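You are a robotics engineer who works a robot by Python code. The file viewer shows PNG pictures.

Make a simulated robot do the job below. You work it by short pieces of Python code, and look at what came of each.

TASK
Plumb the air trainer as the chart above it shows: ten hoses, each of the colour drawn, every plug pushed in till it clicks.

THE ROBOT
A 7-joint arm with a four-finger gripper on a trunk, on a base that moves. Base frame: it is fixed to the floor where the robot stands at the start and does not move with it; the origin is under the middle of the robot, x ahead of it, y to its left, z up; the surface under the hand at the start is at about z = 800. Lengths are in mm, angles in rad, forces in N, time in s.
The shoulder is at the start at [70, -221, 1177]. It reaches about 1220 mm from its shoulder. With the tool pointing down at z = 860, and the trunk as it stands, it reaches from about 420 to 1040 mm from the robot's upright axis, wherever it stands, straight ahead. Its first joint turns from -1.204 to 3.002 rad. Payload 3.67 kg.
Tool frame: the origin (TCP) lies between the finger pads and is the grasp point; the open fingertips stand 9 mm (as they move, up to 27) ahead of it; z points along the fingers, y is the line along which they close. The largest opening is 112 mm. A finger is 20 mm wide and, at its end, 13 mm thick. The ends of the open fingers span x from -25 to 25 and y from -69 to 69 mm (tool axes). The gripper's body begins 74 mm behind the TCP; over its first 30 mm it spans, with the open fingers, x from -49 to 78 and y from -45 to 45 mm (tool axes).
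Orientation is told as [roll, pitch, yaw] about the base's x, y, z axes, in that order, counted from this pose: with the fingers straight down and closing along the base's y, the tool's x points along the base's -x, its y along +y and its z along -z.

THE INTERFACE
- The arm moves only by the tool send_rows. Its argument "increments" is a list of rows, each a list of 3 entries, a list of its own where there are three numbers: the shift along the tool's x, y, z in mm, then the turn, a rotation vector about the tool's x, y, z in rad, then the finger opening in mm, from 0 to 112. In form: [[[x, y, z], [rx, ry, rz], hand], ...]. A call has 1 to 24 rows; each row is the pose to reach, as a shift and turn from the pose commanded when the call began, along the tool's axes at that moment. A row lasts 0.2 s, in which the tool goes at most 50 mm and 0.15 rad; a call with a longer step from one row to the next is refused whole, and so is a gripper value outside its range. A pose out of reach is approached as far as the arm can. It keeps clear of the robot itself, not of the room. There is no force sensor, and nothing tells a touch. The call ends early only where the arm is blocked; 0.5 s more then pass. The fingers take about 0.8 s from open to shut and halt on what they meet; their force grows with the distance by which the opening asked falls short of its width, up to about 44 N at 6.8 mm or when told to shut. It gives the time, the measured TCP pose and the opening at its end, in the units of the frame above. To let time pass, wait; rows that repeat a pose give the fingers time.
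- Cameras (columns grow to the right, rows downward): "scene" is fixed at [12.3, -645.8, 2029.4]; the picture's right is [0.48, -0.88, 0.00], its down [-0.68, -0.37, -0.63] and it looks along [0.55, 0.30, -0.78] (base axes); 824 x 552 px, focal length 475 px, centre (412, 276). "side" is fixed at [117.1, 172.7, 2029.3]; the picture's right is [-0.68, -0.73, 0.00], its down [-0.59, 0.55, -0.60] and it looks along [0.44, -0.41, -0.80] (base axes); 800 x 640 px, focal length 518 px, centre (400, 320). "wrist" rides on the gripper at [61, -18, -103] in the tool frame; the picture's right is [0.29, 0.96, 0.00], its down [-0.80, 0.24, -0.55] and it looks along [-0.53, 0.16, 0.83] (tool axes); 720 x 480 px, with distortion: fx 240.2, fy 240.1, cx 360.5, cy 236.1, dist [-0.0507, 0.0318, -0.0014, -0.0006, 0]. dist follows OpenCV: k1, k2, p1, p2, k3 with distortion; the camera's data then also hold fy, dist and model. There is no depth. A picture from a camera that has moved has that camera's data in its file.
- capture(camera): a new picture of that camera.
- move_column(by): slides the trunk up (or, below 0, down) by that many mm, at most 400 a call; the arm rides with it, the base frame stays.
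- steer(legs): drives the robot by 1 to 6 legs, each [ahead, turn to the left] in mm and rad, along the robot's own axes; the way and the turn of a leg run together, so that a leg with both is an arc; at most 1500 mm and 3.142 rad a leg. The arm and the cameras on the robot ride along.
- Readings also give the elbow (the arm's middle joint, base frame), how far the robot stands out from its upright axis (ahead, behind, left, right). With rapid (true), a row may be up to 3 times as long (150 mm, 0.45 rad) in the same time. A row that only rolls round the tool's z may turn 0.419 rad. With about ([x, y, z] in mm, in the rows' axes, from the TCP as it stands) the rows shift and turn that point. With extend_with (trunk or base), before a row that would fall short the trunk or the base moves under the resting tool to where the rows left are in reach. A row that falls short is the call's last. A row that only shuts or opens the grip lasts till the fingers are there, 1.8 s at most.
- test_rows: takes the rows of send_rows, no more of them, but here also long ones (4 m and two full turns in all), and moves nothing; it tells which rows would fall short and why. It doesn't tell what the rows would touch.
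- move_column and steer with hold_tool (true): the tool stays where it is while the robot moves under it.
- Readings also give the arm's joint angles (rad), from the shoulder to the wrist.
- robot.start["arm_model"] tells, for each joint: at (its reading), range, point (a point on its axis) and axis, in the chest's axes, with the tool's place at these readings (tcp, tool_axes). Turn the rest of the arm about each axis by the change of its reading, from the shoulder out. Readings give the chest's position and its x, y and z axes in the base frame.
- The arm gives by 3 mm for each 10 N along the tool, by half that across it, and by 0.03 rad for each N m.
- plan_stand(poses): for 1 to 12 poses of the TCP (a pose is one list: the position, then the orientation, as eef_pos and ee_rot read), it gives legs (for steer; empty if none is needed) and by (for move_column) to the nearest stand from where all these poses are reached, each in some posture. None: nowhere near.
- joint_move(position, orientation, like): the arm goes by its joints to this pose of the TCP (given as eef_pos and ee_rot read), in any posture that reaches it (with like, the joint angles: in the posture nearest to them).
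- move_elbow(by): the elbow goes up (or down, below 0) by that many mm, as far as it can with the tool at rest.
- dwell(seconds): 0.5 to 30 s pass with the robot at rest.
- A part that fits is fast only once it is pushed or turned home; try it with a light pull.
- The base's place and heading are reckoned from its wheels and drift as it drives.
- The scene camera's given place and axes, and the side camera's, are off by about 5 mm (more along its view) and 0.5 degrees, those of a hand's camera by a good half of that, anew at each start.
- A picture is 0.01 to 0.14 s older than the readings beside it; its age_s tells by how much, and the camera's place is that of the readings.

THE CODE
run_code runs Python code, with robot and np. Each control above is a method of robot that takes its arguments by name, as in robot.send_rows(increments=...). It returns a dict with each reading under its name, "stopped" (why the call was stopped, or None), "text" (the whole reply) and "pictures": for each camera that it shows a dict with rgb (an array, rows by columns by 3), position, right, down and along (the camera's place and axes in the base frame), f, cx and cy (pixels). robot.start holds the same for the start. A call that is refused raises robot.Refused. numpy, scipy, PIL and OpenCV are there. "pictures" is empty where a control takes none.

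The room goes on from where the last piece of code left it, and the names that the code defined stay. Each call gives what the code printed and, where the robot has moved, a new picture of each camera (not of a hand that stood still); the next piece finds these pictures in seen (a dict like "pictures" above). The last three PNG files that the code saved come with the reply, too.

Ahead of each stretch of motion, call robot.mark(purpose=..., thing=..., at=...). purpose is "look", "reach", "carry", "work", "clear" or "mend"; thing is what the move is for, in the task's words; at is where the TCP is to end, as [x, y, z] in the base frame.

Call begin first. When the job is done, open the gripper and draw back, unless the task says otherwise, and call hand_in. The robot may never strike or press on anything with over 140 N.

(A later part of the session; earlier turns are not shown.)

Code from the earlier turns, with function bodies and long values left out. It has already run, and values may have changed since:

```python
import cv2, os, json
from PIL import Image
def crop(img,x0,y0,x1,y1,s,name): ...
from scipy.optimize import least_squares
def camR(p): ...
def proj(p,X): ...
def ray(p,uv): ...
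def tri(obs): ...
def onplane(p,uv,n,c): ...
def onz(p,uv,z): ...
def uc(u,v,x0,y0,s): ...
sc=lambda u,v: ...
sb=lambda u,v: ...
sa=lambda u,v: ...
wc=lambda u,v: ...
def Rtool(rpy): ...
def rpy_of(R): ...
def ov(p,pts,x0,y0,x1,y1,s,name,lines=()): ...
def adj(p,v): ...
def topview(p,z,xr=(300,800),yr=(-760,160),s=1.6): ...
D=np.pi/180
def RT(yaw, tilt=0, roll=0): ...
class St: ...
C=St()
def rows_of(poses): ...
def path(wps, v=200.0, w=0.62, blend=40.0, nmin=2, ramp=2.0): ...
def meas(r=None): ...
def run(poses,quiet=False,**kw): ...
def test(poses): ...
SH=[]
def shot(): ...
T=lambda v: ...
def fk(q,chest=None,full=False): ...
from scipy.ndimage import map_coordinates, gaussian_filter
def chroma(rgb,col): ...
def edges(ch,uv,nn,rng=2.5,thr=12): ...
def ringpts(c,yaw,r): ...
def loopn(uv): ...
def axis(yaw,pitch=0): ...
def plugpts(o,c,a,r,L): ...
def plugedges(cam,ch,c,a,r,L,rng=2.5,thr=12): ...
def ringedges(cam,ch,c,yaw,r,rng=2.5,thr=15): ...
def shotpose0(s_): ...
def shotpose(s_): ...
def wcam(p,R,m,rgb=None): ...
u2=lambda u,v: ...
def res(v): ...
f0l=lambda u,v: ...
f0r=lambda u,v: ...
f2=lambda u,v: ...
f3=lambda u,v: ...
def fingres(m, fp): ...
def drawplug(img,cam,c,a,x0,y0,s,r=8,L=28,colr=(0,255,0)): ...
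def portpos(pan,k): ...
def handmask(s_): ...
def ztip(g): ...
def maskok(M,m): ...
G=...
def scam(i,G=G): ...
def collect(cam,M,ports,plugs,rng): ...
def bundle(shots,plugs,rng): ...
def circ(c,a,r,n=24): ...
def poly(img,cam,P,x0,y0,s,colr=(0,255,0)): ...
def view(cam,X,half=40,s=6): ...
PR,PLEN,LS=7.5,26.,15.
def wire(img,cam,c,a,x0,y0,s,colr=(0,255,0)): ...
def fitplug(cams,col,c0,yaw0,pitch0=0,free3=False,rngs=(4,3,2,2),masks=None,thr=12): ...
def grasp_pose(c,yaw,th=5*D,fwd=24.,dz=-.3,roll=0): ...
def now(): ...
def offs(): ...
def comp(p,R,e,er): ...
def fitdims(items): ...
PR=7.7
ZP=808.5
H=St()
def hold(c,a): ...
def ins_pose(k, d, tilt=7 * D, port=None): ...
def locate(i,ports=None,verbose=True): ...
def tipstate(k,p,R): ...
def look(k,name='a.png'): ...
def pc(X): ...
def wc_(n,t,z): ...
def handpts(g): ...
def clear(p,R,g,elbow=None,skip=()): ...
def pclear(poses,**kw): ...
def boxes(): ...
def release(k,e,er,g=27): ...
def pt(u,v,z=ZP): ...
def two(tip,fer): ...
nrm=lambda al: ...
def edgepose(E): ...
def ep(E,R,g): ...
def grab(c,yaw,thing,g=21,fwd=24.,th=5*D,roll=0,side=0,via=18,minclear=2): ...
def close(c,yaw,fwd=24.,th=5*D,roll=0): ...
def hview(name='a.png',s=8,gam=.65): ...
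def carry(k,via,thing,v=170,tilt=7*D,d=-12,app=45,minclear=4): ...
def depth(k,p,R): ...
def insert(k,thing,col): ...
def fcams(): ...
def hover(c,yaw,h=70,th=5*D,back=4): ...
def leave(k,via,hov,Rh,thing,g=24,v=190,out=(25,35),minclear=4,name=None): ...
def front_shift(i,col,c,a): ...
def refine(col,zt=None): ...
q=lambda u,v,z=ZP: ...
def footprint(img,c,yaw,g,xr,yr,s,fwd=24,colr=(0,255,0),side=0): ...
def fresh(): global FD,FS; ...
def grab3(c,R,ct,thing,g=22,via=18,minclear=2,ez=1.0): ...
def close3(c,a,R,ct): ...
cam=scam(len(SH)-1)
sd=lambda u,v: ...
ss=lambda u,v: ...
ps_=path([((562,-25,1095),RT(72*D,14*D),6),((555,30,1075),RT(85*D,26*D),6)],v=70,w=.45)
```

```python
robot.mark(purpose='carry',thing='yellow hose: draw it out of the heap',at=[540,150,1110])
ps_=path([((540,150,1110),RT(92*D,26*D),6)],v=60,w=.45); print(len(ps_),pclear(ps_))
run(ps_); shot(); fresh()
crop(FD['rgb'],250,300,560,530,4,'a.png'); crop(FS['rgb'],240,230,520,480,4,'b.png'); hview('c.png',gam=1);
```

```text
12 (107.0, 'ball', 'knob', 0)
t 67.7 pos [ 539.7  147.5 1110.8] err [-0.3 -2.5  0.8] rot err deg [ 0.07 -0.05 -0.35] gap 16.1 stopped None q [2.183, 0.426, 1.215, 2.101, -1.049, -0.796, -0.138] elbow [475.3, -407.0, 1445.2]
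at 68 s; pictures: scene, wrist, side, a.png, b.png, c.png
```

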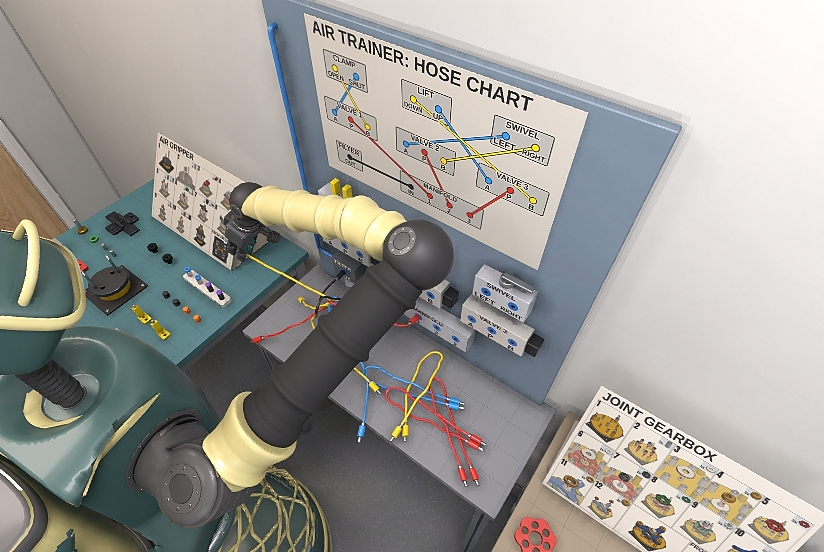

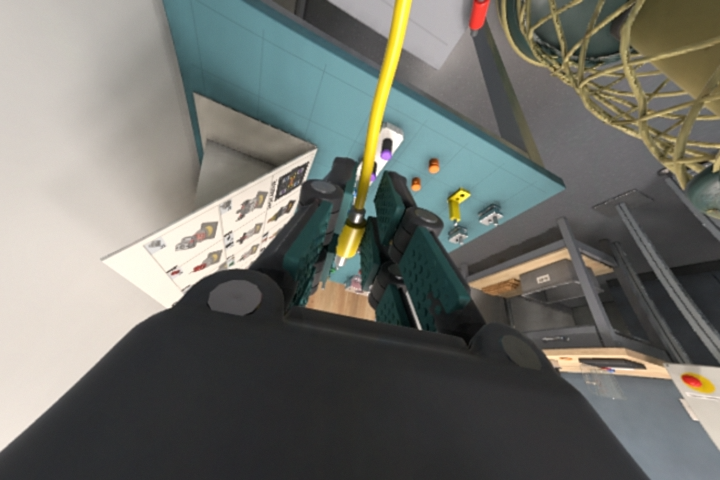

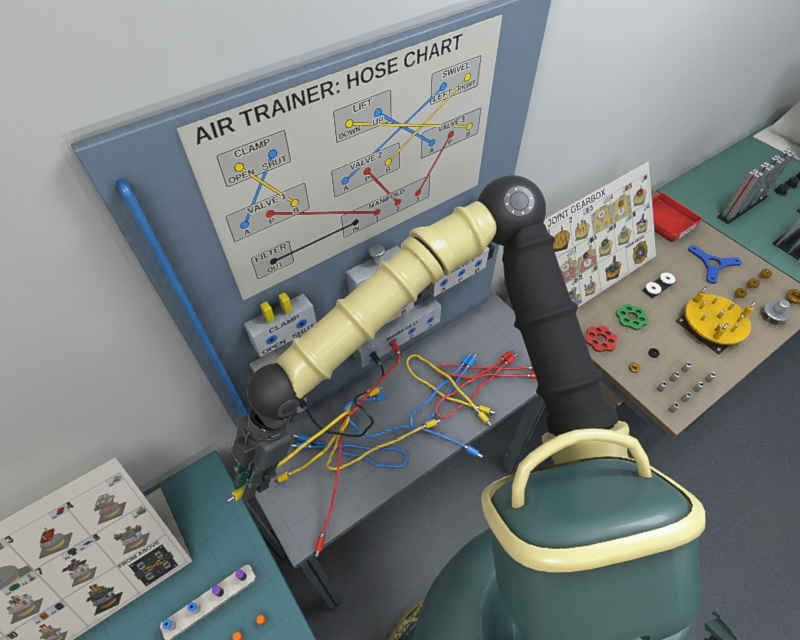

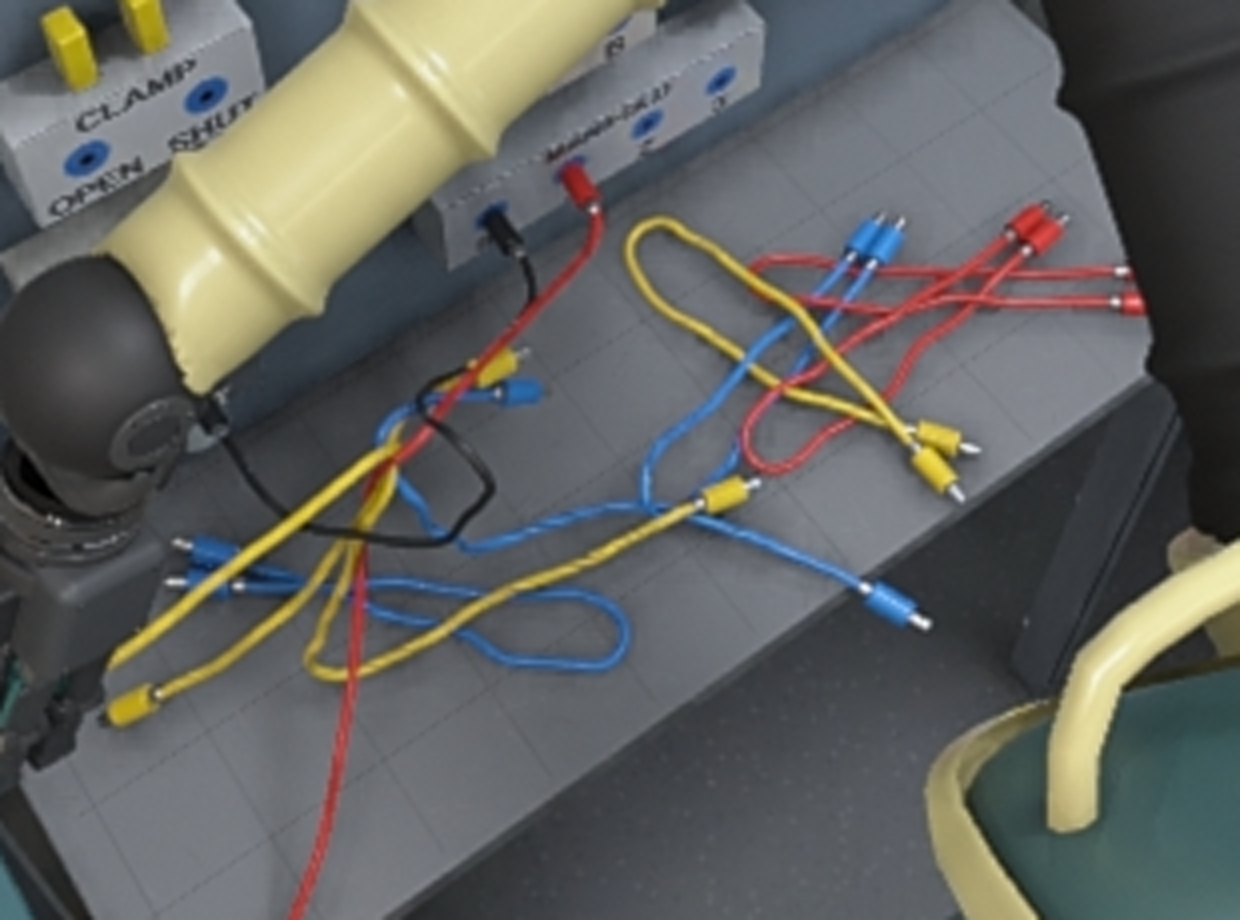

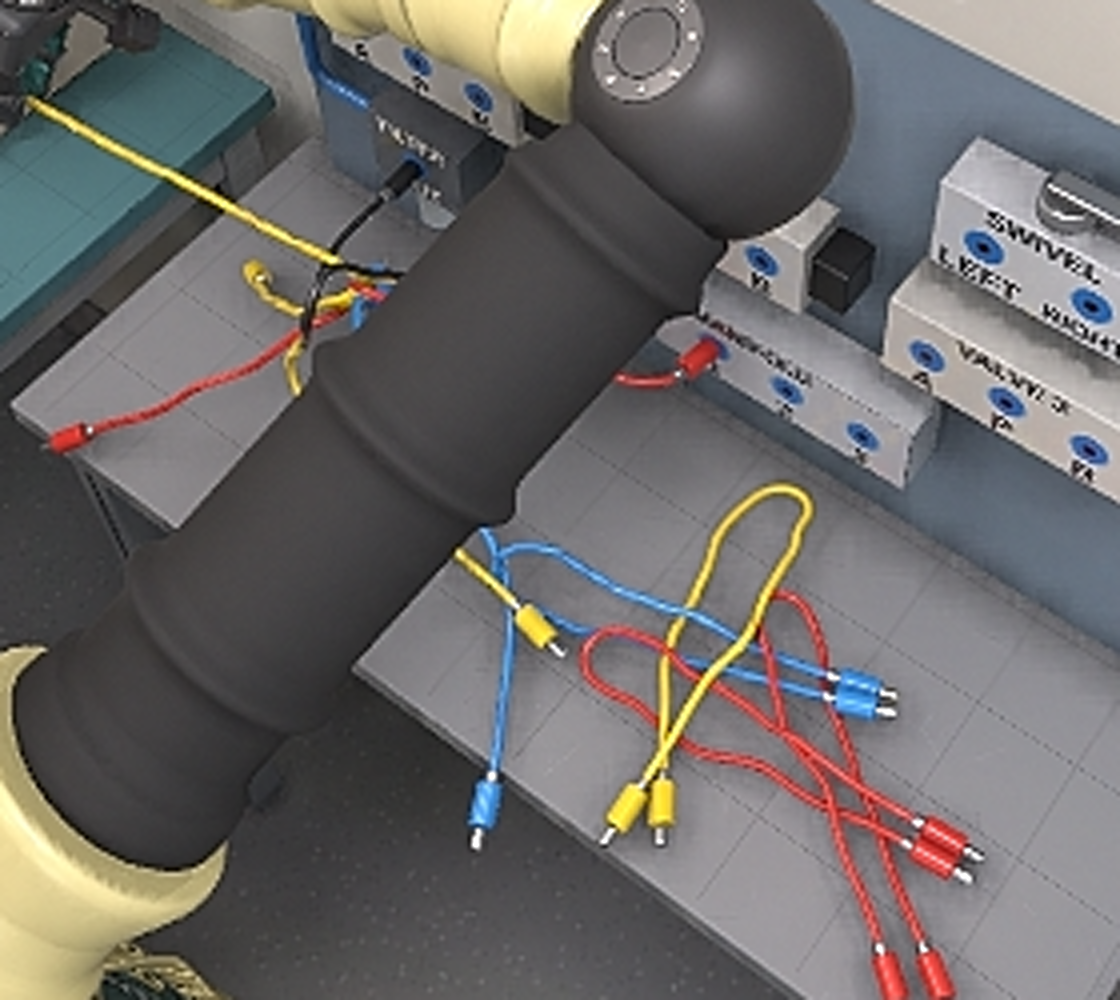

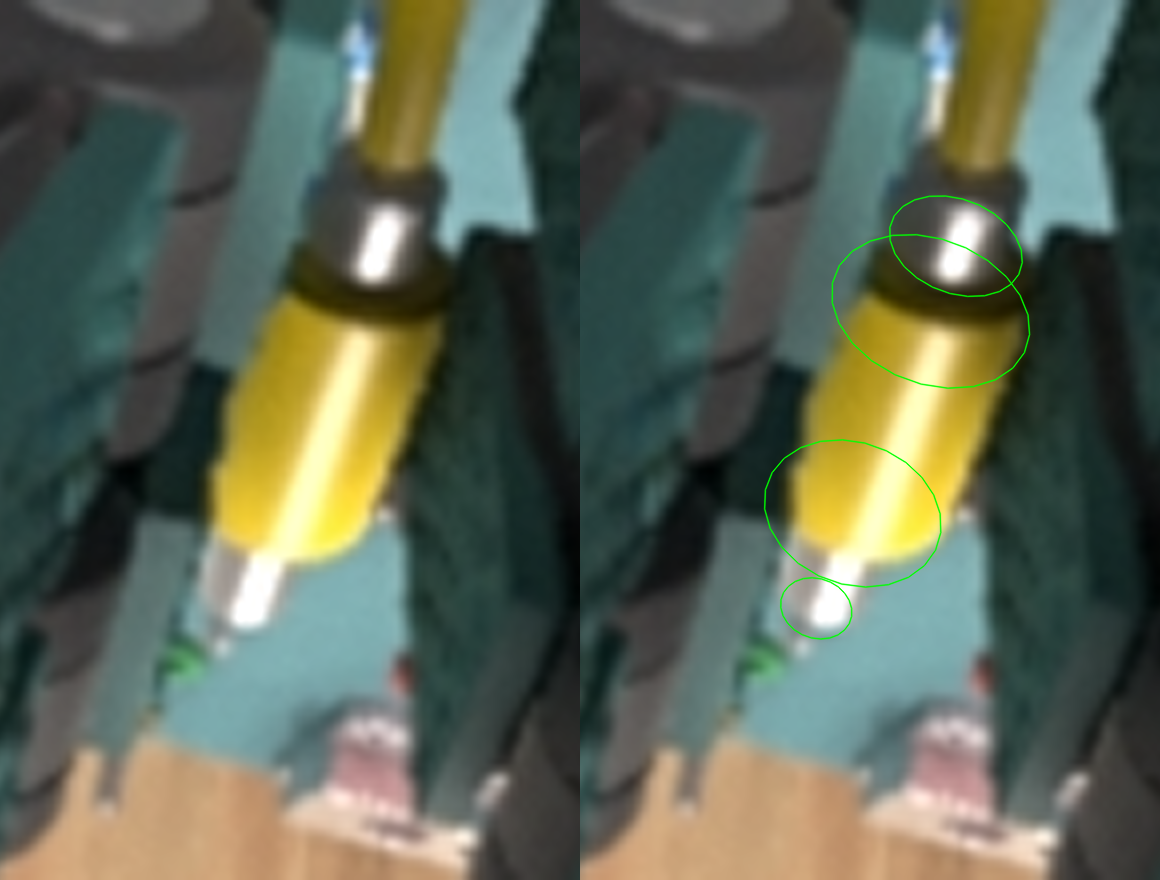

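```python
def cropL(img,x0,y0,x1,y1,s,name,gam=1):
    a=cv2.resize(img[y0:y1,x0:x1],None,fx=s,fy=s,interpolation=cv2.INTER_LANCZOS4); a=(255*(a/255.)**gam).astype(np.uint8); Image.fromarray(a).save(name)
cropL(FD['rgb'],300,365,410,485,11,'a.png',.8); cropL(FD['rgb'],260,330,560,570,5,'b.png',.8)
print(C.last['text'])
```

```text
time: 67.7
eef_pos: [539.7, 147.5, 1110.8]
ee_rot: [-0.001, -0.455, 1.6]
finger_gap: 16.1
joint angles: [2.183, 0.426, 1.215, 2.101, -1.049, -0.796, -0.138]
elbow: [475.3, -407.0, 1445.2]
joints allow a turn about the tool's z of: [4.712, -2.967]
trunk travel left (down, up): [-625.0, 215.0]
robot x, y, heading: [2.5, 0.3, -0.002]
stands out: [597.0, 280.0, 300.0, 491.0]
chest position: [0.5, -0.5, 1177.3]
chest axes: [[1.0, 0.0, -0.0005], [0.0, 1.0, 0.001], [0.0005, -0.001, 1.0]]
at 68 s; pictures: a.png, b.png
```

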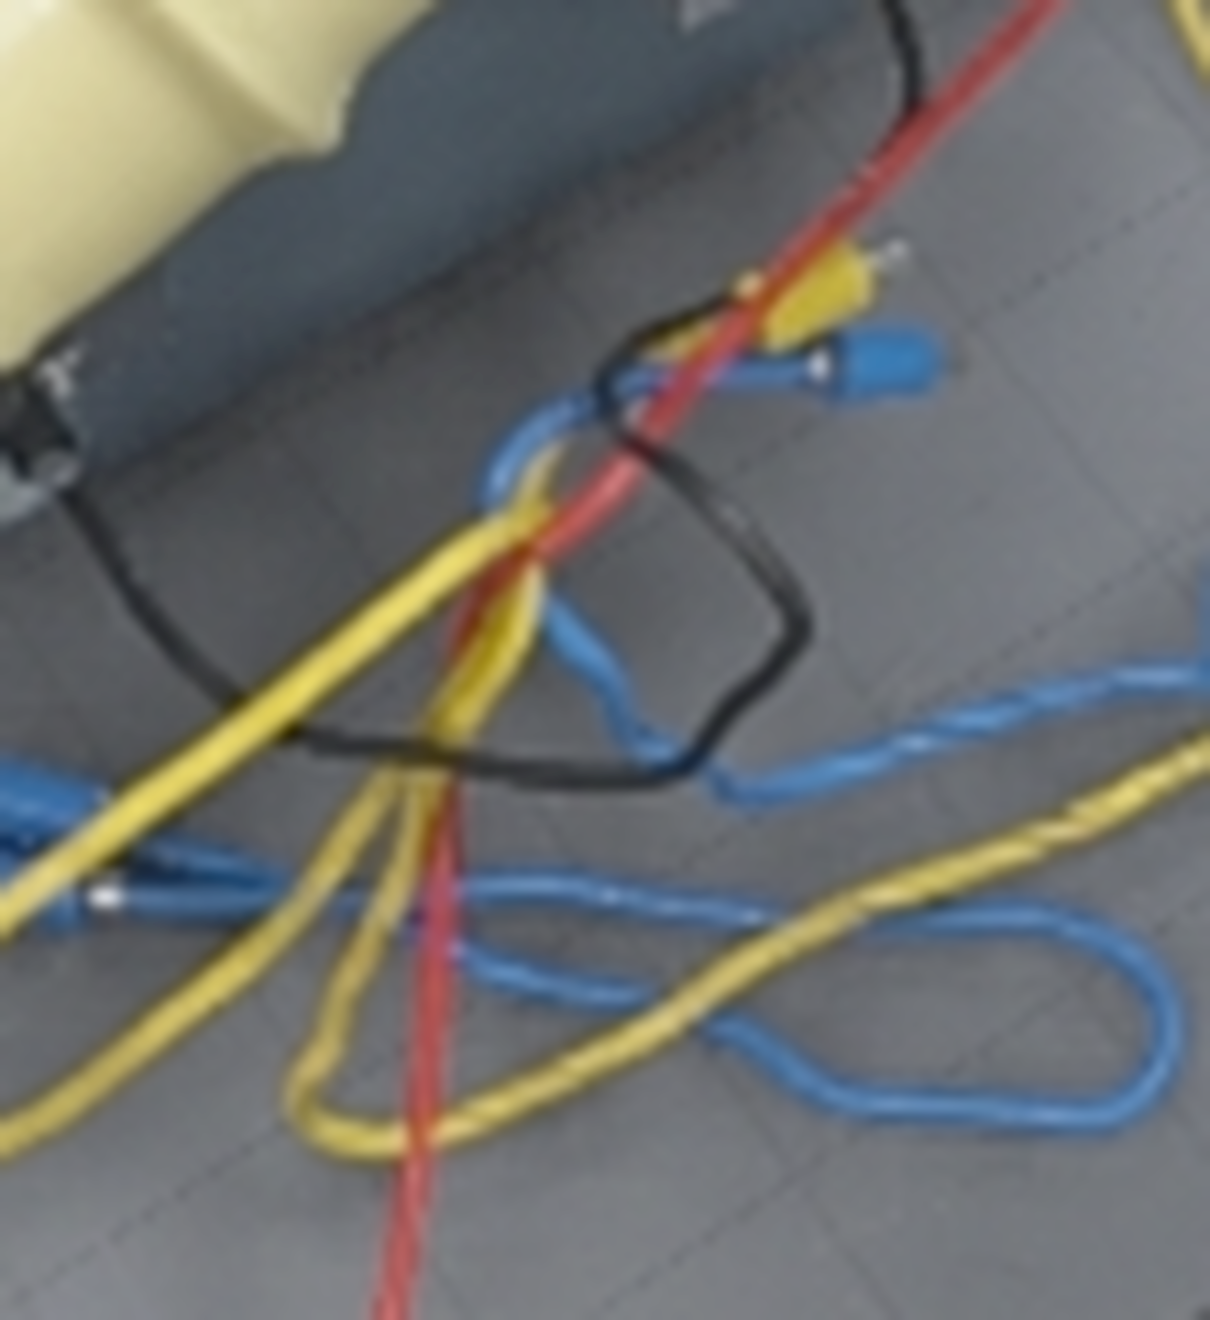

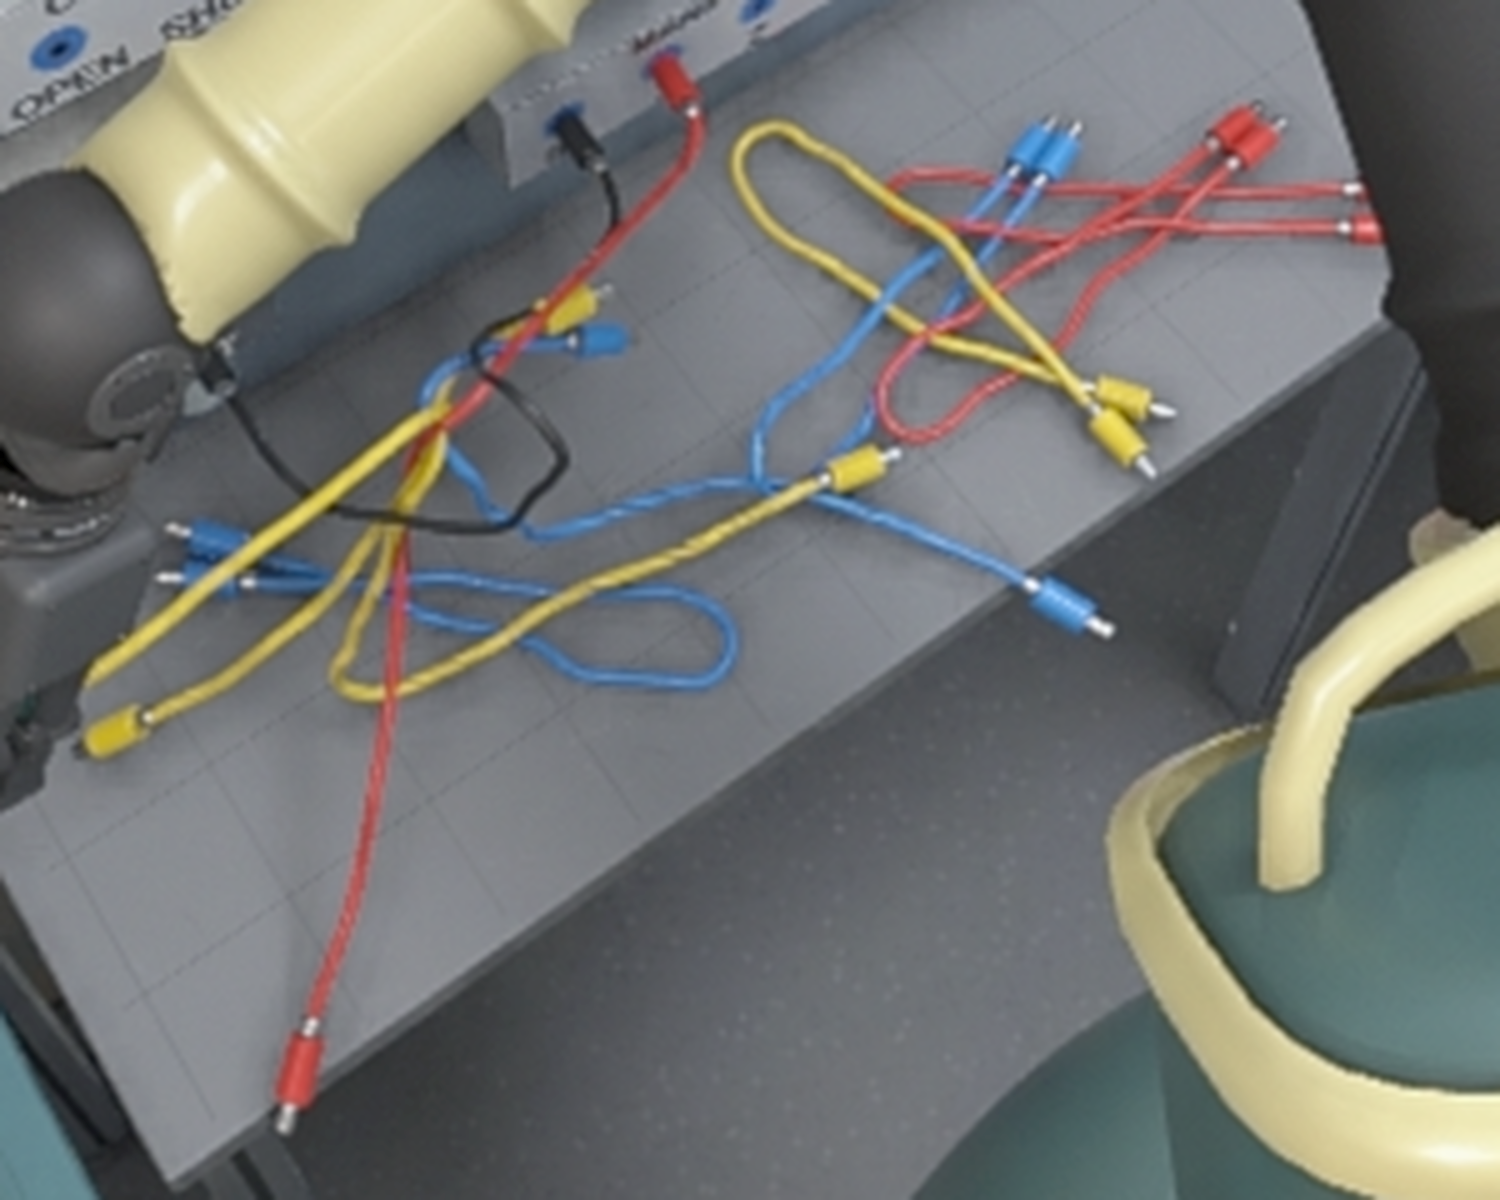

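```python
def toppts(c,th,par):
    a=np.array([-np.cos(th),0,np.sin(th)]); u=np.array([-np.sin(th),0,-np.cos(th)]); u=u*np.cos(.2)+np.array([0,-1.,0])*np.sin(.2)*0
    return np.array([c+a*par[0]+u*3.0,c+a*par[1]+u*5.0,c+a*par[2]+u*7.5])
def transitions(i,col,c,th,par=(-21,-13,13),rng=4.5):
    cam=wcam(np.zeros(3),np.eye(3),G['m'],SH[i]['pic']['rgb']); rgb=cam['rgb'].astype(float)
    ch=gaussian_filter(chroma(cam['rgb'],col)/(rgb.sum(2)/3+25)*100,.4)
    P=toppts(c,th,par); uv=proj(cam,P); d=uv[2]-uv[0]; d/=np.linalg.norm(d); nn=np.array([d,-d,d]); t=np.array([-d[1],d[0]])
    out=[]
    for o in(-1,0,1):
        m,ok=edges(ch,uv+t*o,nn,rng,6); out.append(np.where(ok,(m-uv)@d,np.nan))
    return np.nanmedian(out,0),uv,d,cam
cR=np.array([-23.91,0,23.65])
for i in(5,6,7,8,10): print(i,transitions(i,'R',cR,4.9*D)[0])
for i in range(len(SH)-4,len(SH)): print(i,SH[i]['g'],transitions(i,'Y',np.array([-21.5,0,22.7]),11*D)[0])
```

```text
5 [-0.63 -1.56  0.27]
6 [-1.77 -2.73  0.17]
7 [-1.76 -2.78  0.25]
8 [-1.48 -2.7   0.51]
10 [-1.52 -2.49  0.55]
29 6 [-3.02 -4.02 -1.63]
code54:12: RuntimeWarning: All-NaN slice encountered
  return np.nanmedian(out,0),uv,d,cam
30 6.0 [-4.     nan -1.29]
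31 6.0 [-3.31 -4.04 -1.76]
32 6.0 [-3.97 -3.97 -1.64]
at 68 s; pictures: none, as the robot has not moved
```

```python
PAR=np.array([-22.3,-15.0,13.3])
for it in range(2):
    r=np.nanmean([transitions(i,'R',cR,4.9*D,PAR)[0] for i in(6,7,8,10)],0); PAR=PAR+r/np.array([1.35,1.3,1.0])
print(PAR,r)
def fithold(shots,col,c0,th0,sz=.7,sth=4*D,spiv=3.):
    x=np.r_[c0[0],c0[2],th0]
    for it in range(3):
        T=[]
        for i in shots:
            r,uv,d,cam=transitions(i,col,np.array([x[0],0,x[1]]),x[2],PAR); T.append(uv@d+r)
        T=np.nanmean(T,0)
        f=lambda v: np.r_[np.nan_to_num((proj(cam,toppts(np.array([v[0],0,v[1]]),v[2],PAR))@d-T)/[.5,.5,.25]),(v[1]-6*np.sin(v[2])-(c0[2]-6*np.sin(th0)))/sz,(v[2]-th0)/sth,(v[0]-c0[0])/spiv]
        s=least_squares(f,x); x=s.x
    print('in hand',x[:2],'angle %.1f'%(x[2]/D),s.fun); return np.array([x[0],0,x[1]]),x[2]
def sethold(c,th): H.c=c; H.th=th; H.a=np.array([-np.cos(th),0,np.sin(th)])
fithold([29],'Y',np.array([-21,0,22.7]),14*D,sth=10*D)
c_,th_=fithold([30,31,32],'Y',np.array([-21,0,22.7]),14*D,sth=10*D); sethold(c_,th_)
def wire(img,cam,c,a,x0,y0,s,colr=(0,255,0)):
    for t,r in((-13,PR),(13,PR),(13+LS-.6,3.5),(-21.5,5)): poly(img,cam,circ(c+t*a,a,r),x0,y0,s,colr)
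ims=[]
for i,c,th in((6,cR,4.9*D),(30,c_,th_),(29,c_,th_)):
    cam=wcam(np.zeros(3),np.eye(3),G['m'],SH[i]['pic']['rgb']); w=(320,195,12); img=ov(cam,[],320,195,368,280,12,None); wire(img,cam,c,np.array([-np.cos(th),0,np.sin(th)]),*w); ims.append(img)
Image.fromarray(np.hstack(ims)).save('a.png')
```

```text
[-22.12 -14.93  13.34] [-0.01 -0.   -0.  ]
in hand [-19.94  22.61] angle 12.6 [-0.38  0.48 -0.02  0.08 -0.14  0.35]
in hand [-19.77  22.44] angle 11.2 [ 0.18 -0.17  0.01  0.04 -0.28  0.41]
at 68 s; pictures: a.png
```

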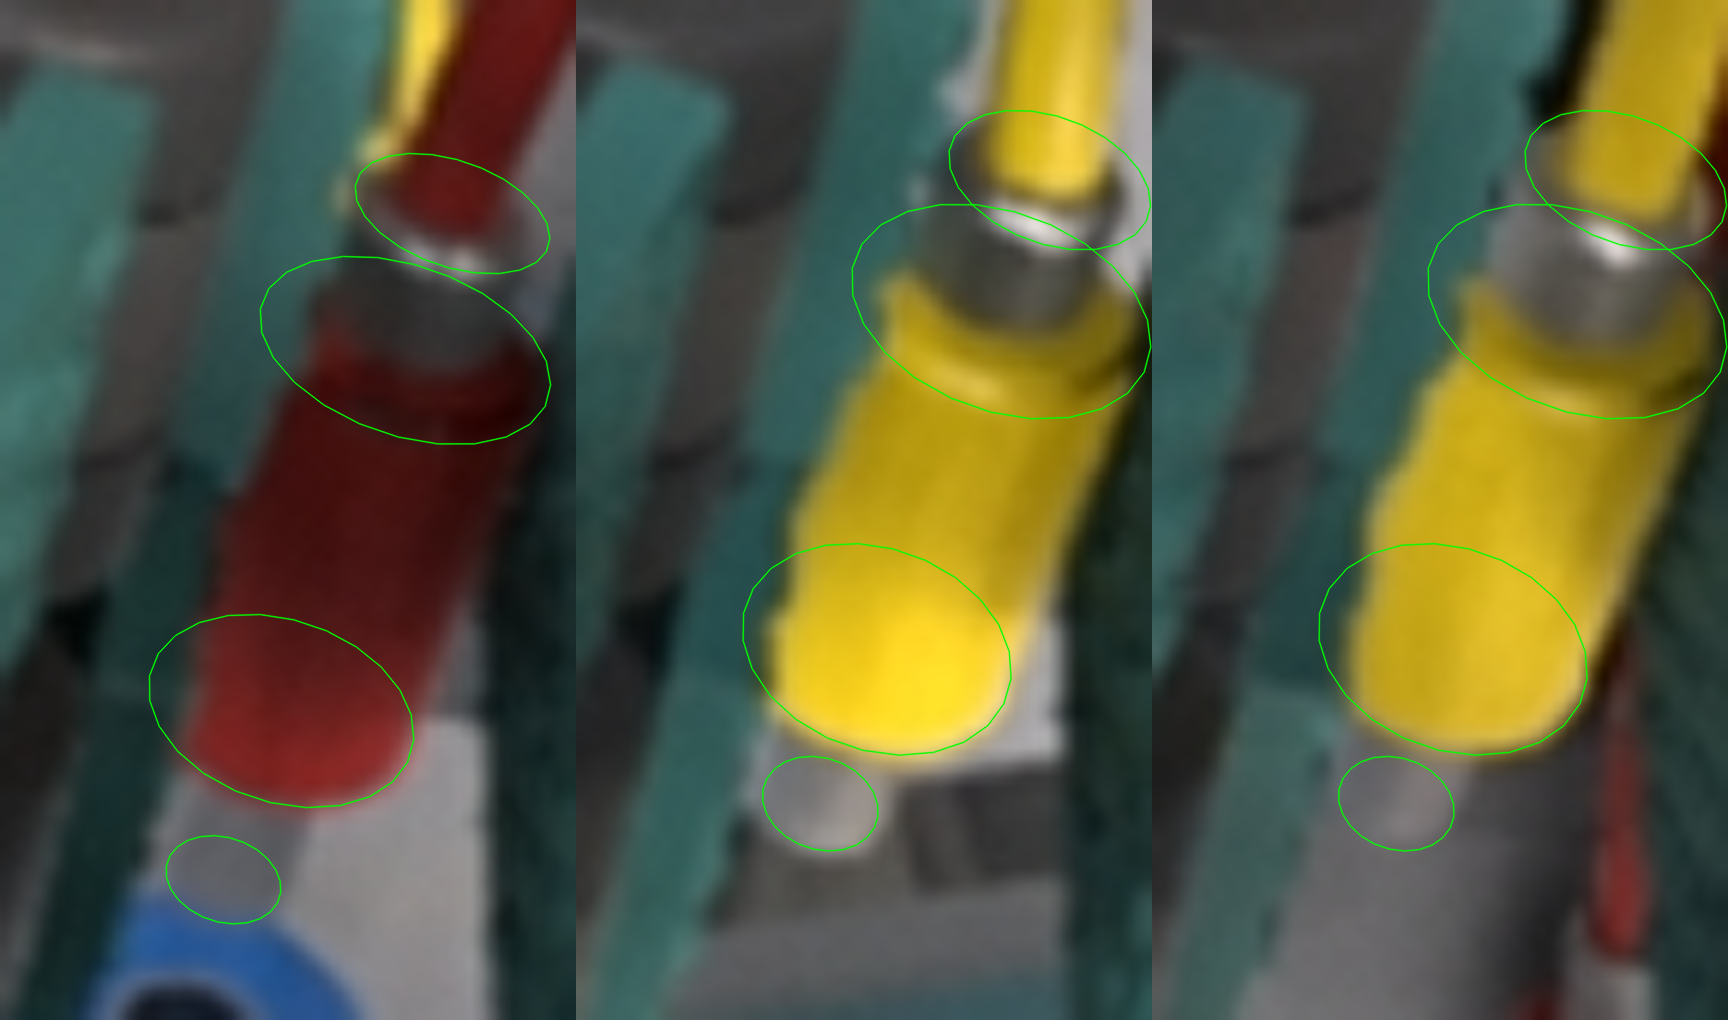

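```python
sethold(np.array([-20.6,0,22.4]),11*D)
carry('1B',[((555,40,1115),RT(60*D,16*D)),(wc_(-140,190,1110),RT(10*D,12*D))],'yellow hose plug to VALVE 1 B',v=120,tilt=11.5*D,app=35)
fresh(); cropL(FD['rgb'],250,330,560,570,4,'b.png',.8); cropL(FS['rgb'],240,250,520,500,4,'c.png',.9)
```

```text
18 clearance (35.2, 'tip', 'valve', 17)
t 72.3 pos [ 632.  -106.5 1091.2] err [-0.46  1.79  0.15] rot err deg [ 0.05 -0.02  0.01] gap 16.1 stopped None q [2.597, 0.435, 0.621, 2.135, -1.07, -0.862, 1.267] elbow [345.0, -420.5, 1571.5]
locate [-0.14  0.45 -0.1 ] [-0.03  0.03 -0.05] bias -0.04 [('1B', 12), ('2A', 28), ('2P', 28), ('IN', 19), ('M1', 16), ('M2', 28), ('M3', 11)] rms 0.18
tip vs 1B depth -12.0 left 1.4 up -0.2 | axis left -0.1 up 0.5 deg
at 72 s; pictures: scene, wrist, side, a.png, b.png, c.png
```

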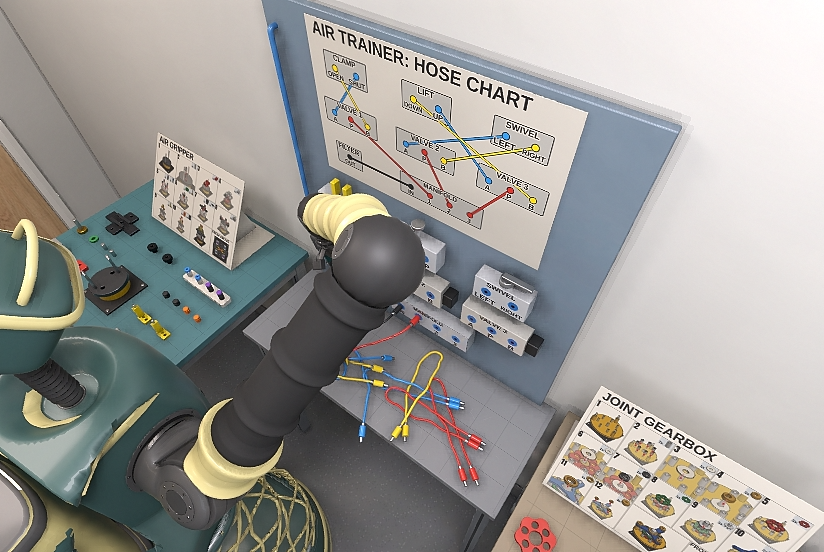

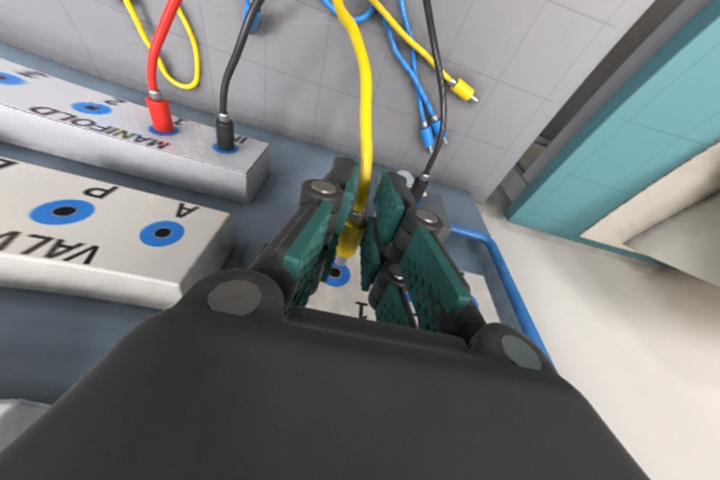

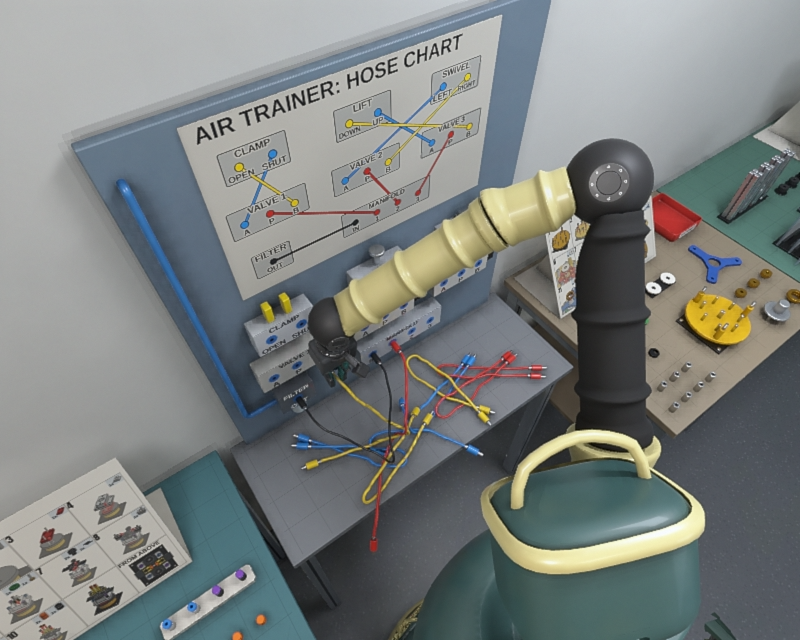

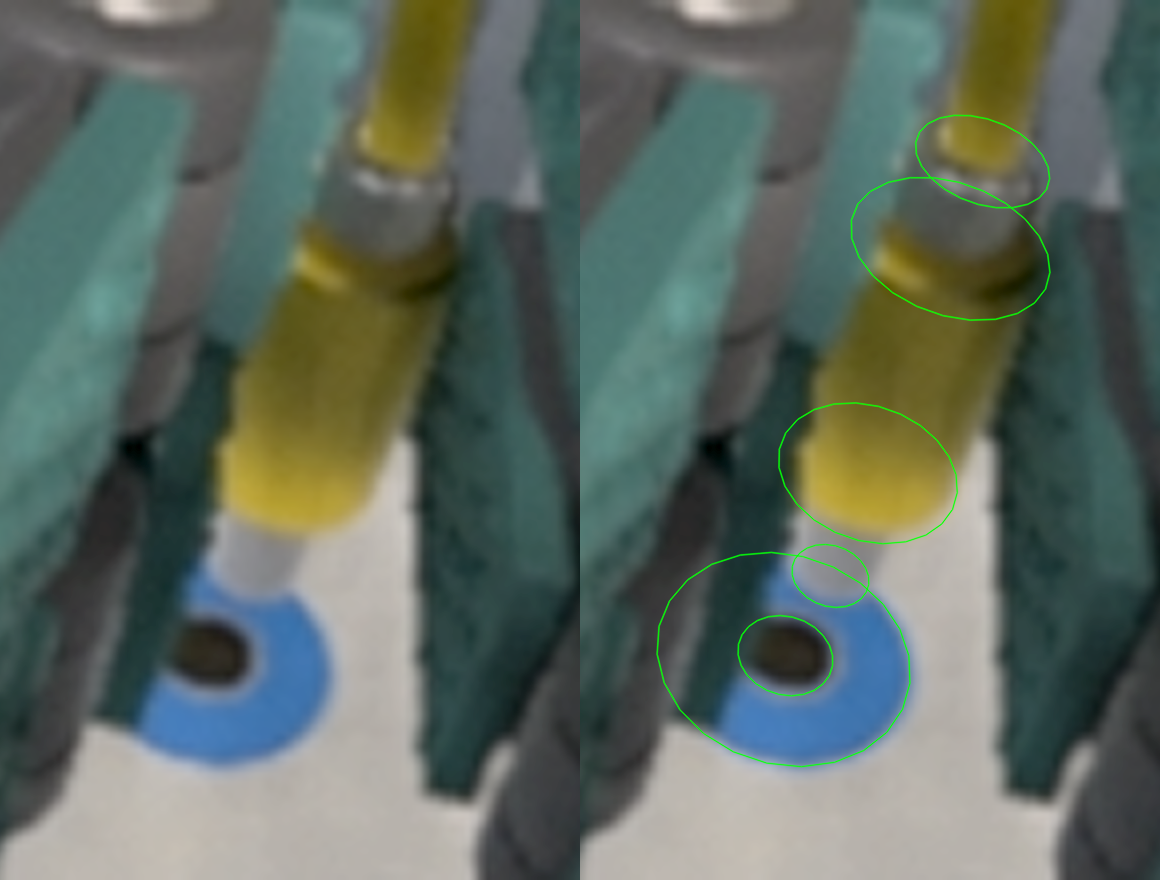

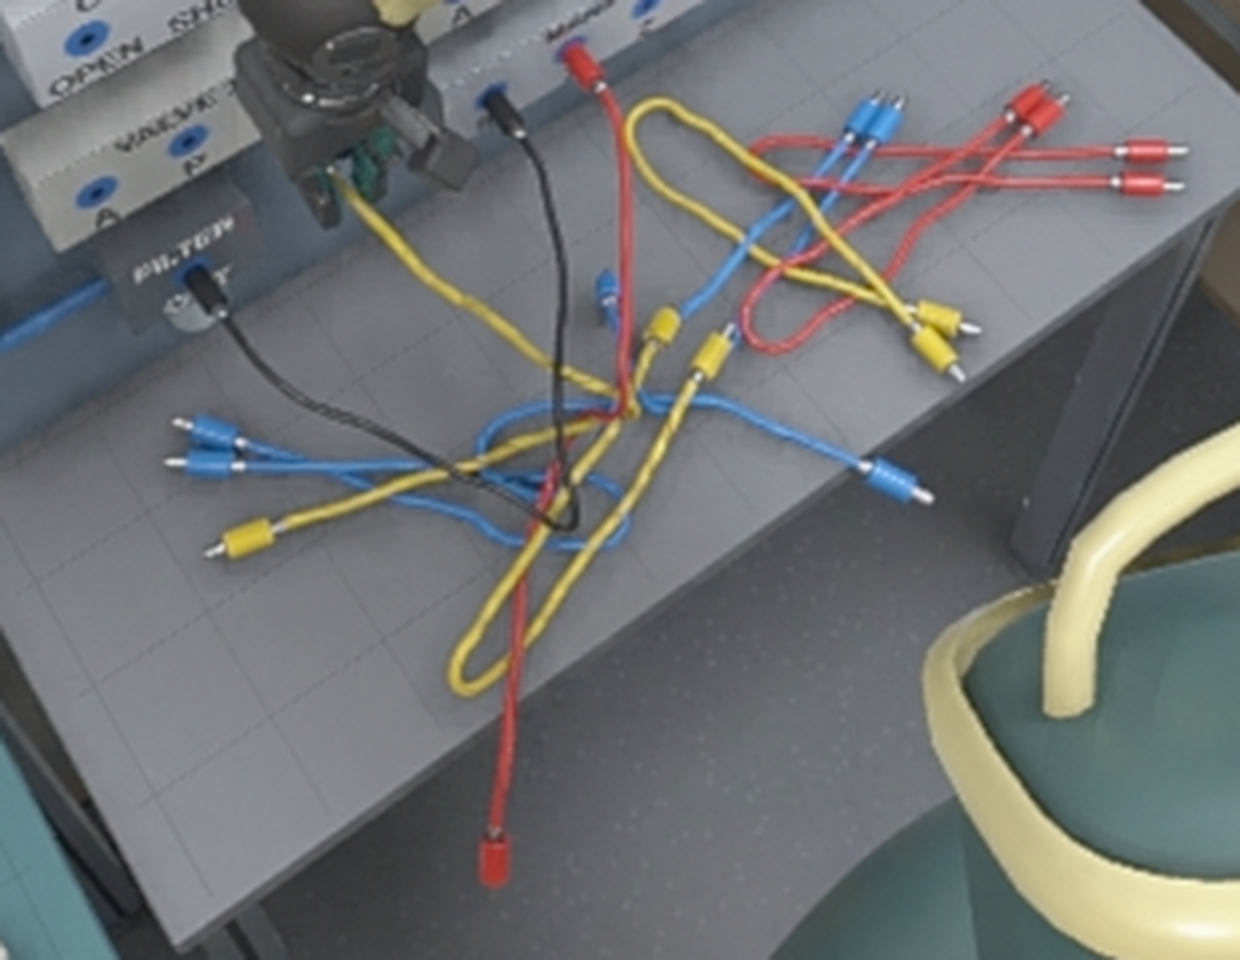

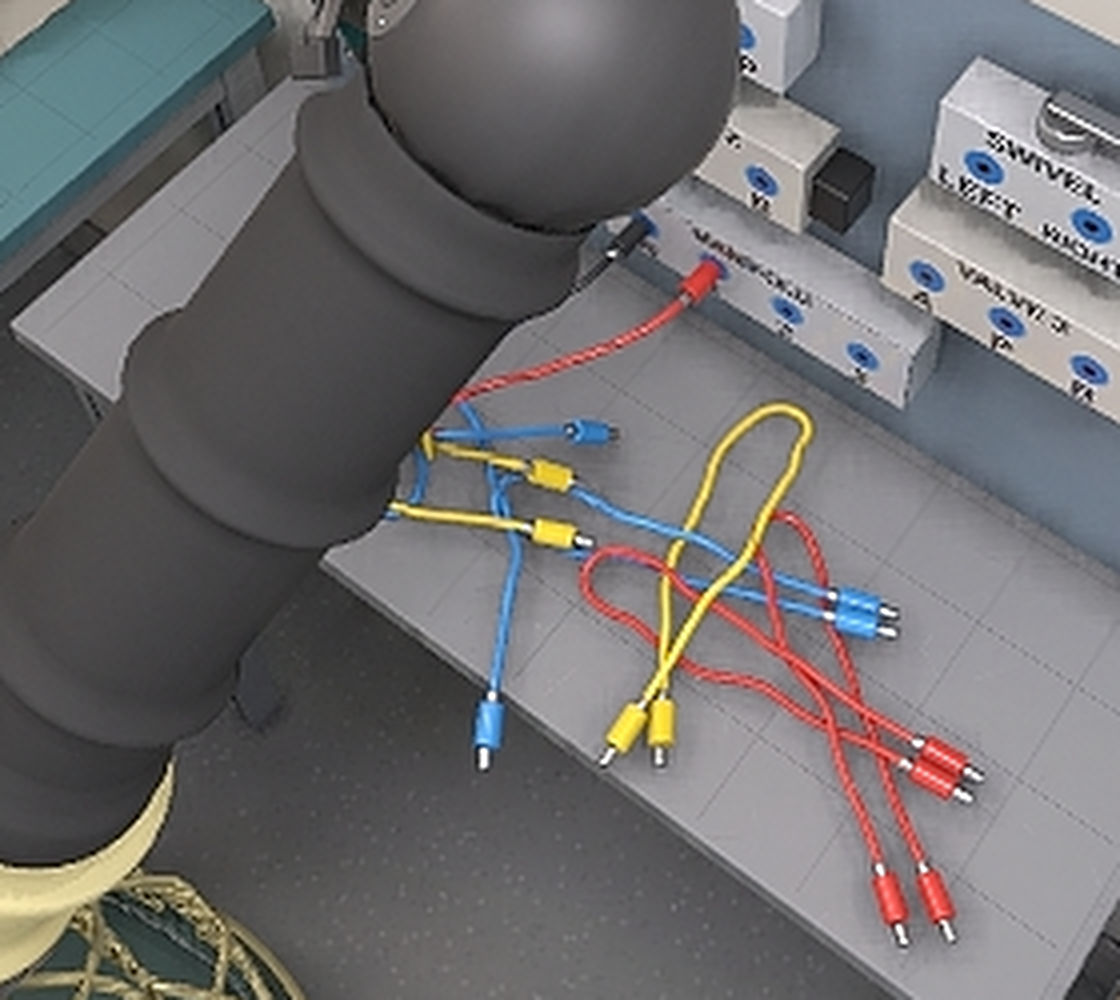

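```python
c_,th_=fithold([len(SH)-1,30],'Y',np.array([-20,0,22.5]),11.5*D); sethold(c_,th_)
insert('1B','yellow hose plug into VALVE 1 B','Y')
fresh(); cropL(FD['rgb'],340,380,460,520,10,'b.png',.8)
```

```text
in hand [-19.75  22.47] angle 10.8 [-0.85  1.04 -0.08  0.07 -0.18  0.08]
tip vs 1B depth 11.4 left 0.2 up 1.5 | axis left 0.2 up 0.1 deg
NOT HOME?
at 75 s; pictures: scene, wrist, side, a.png, b.png
```

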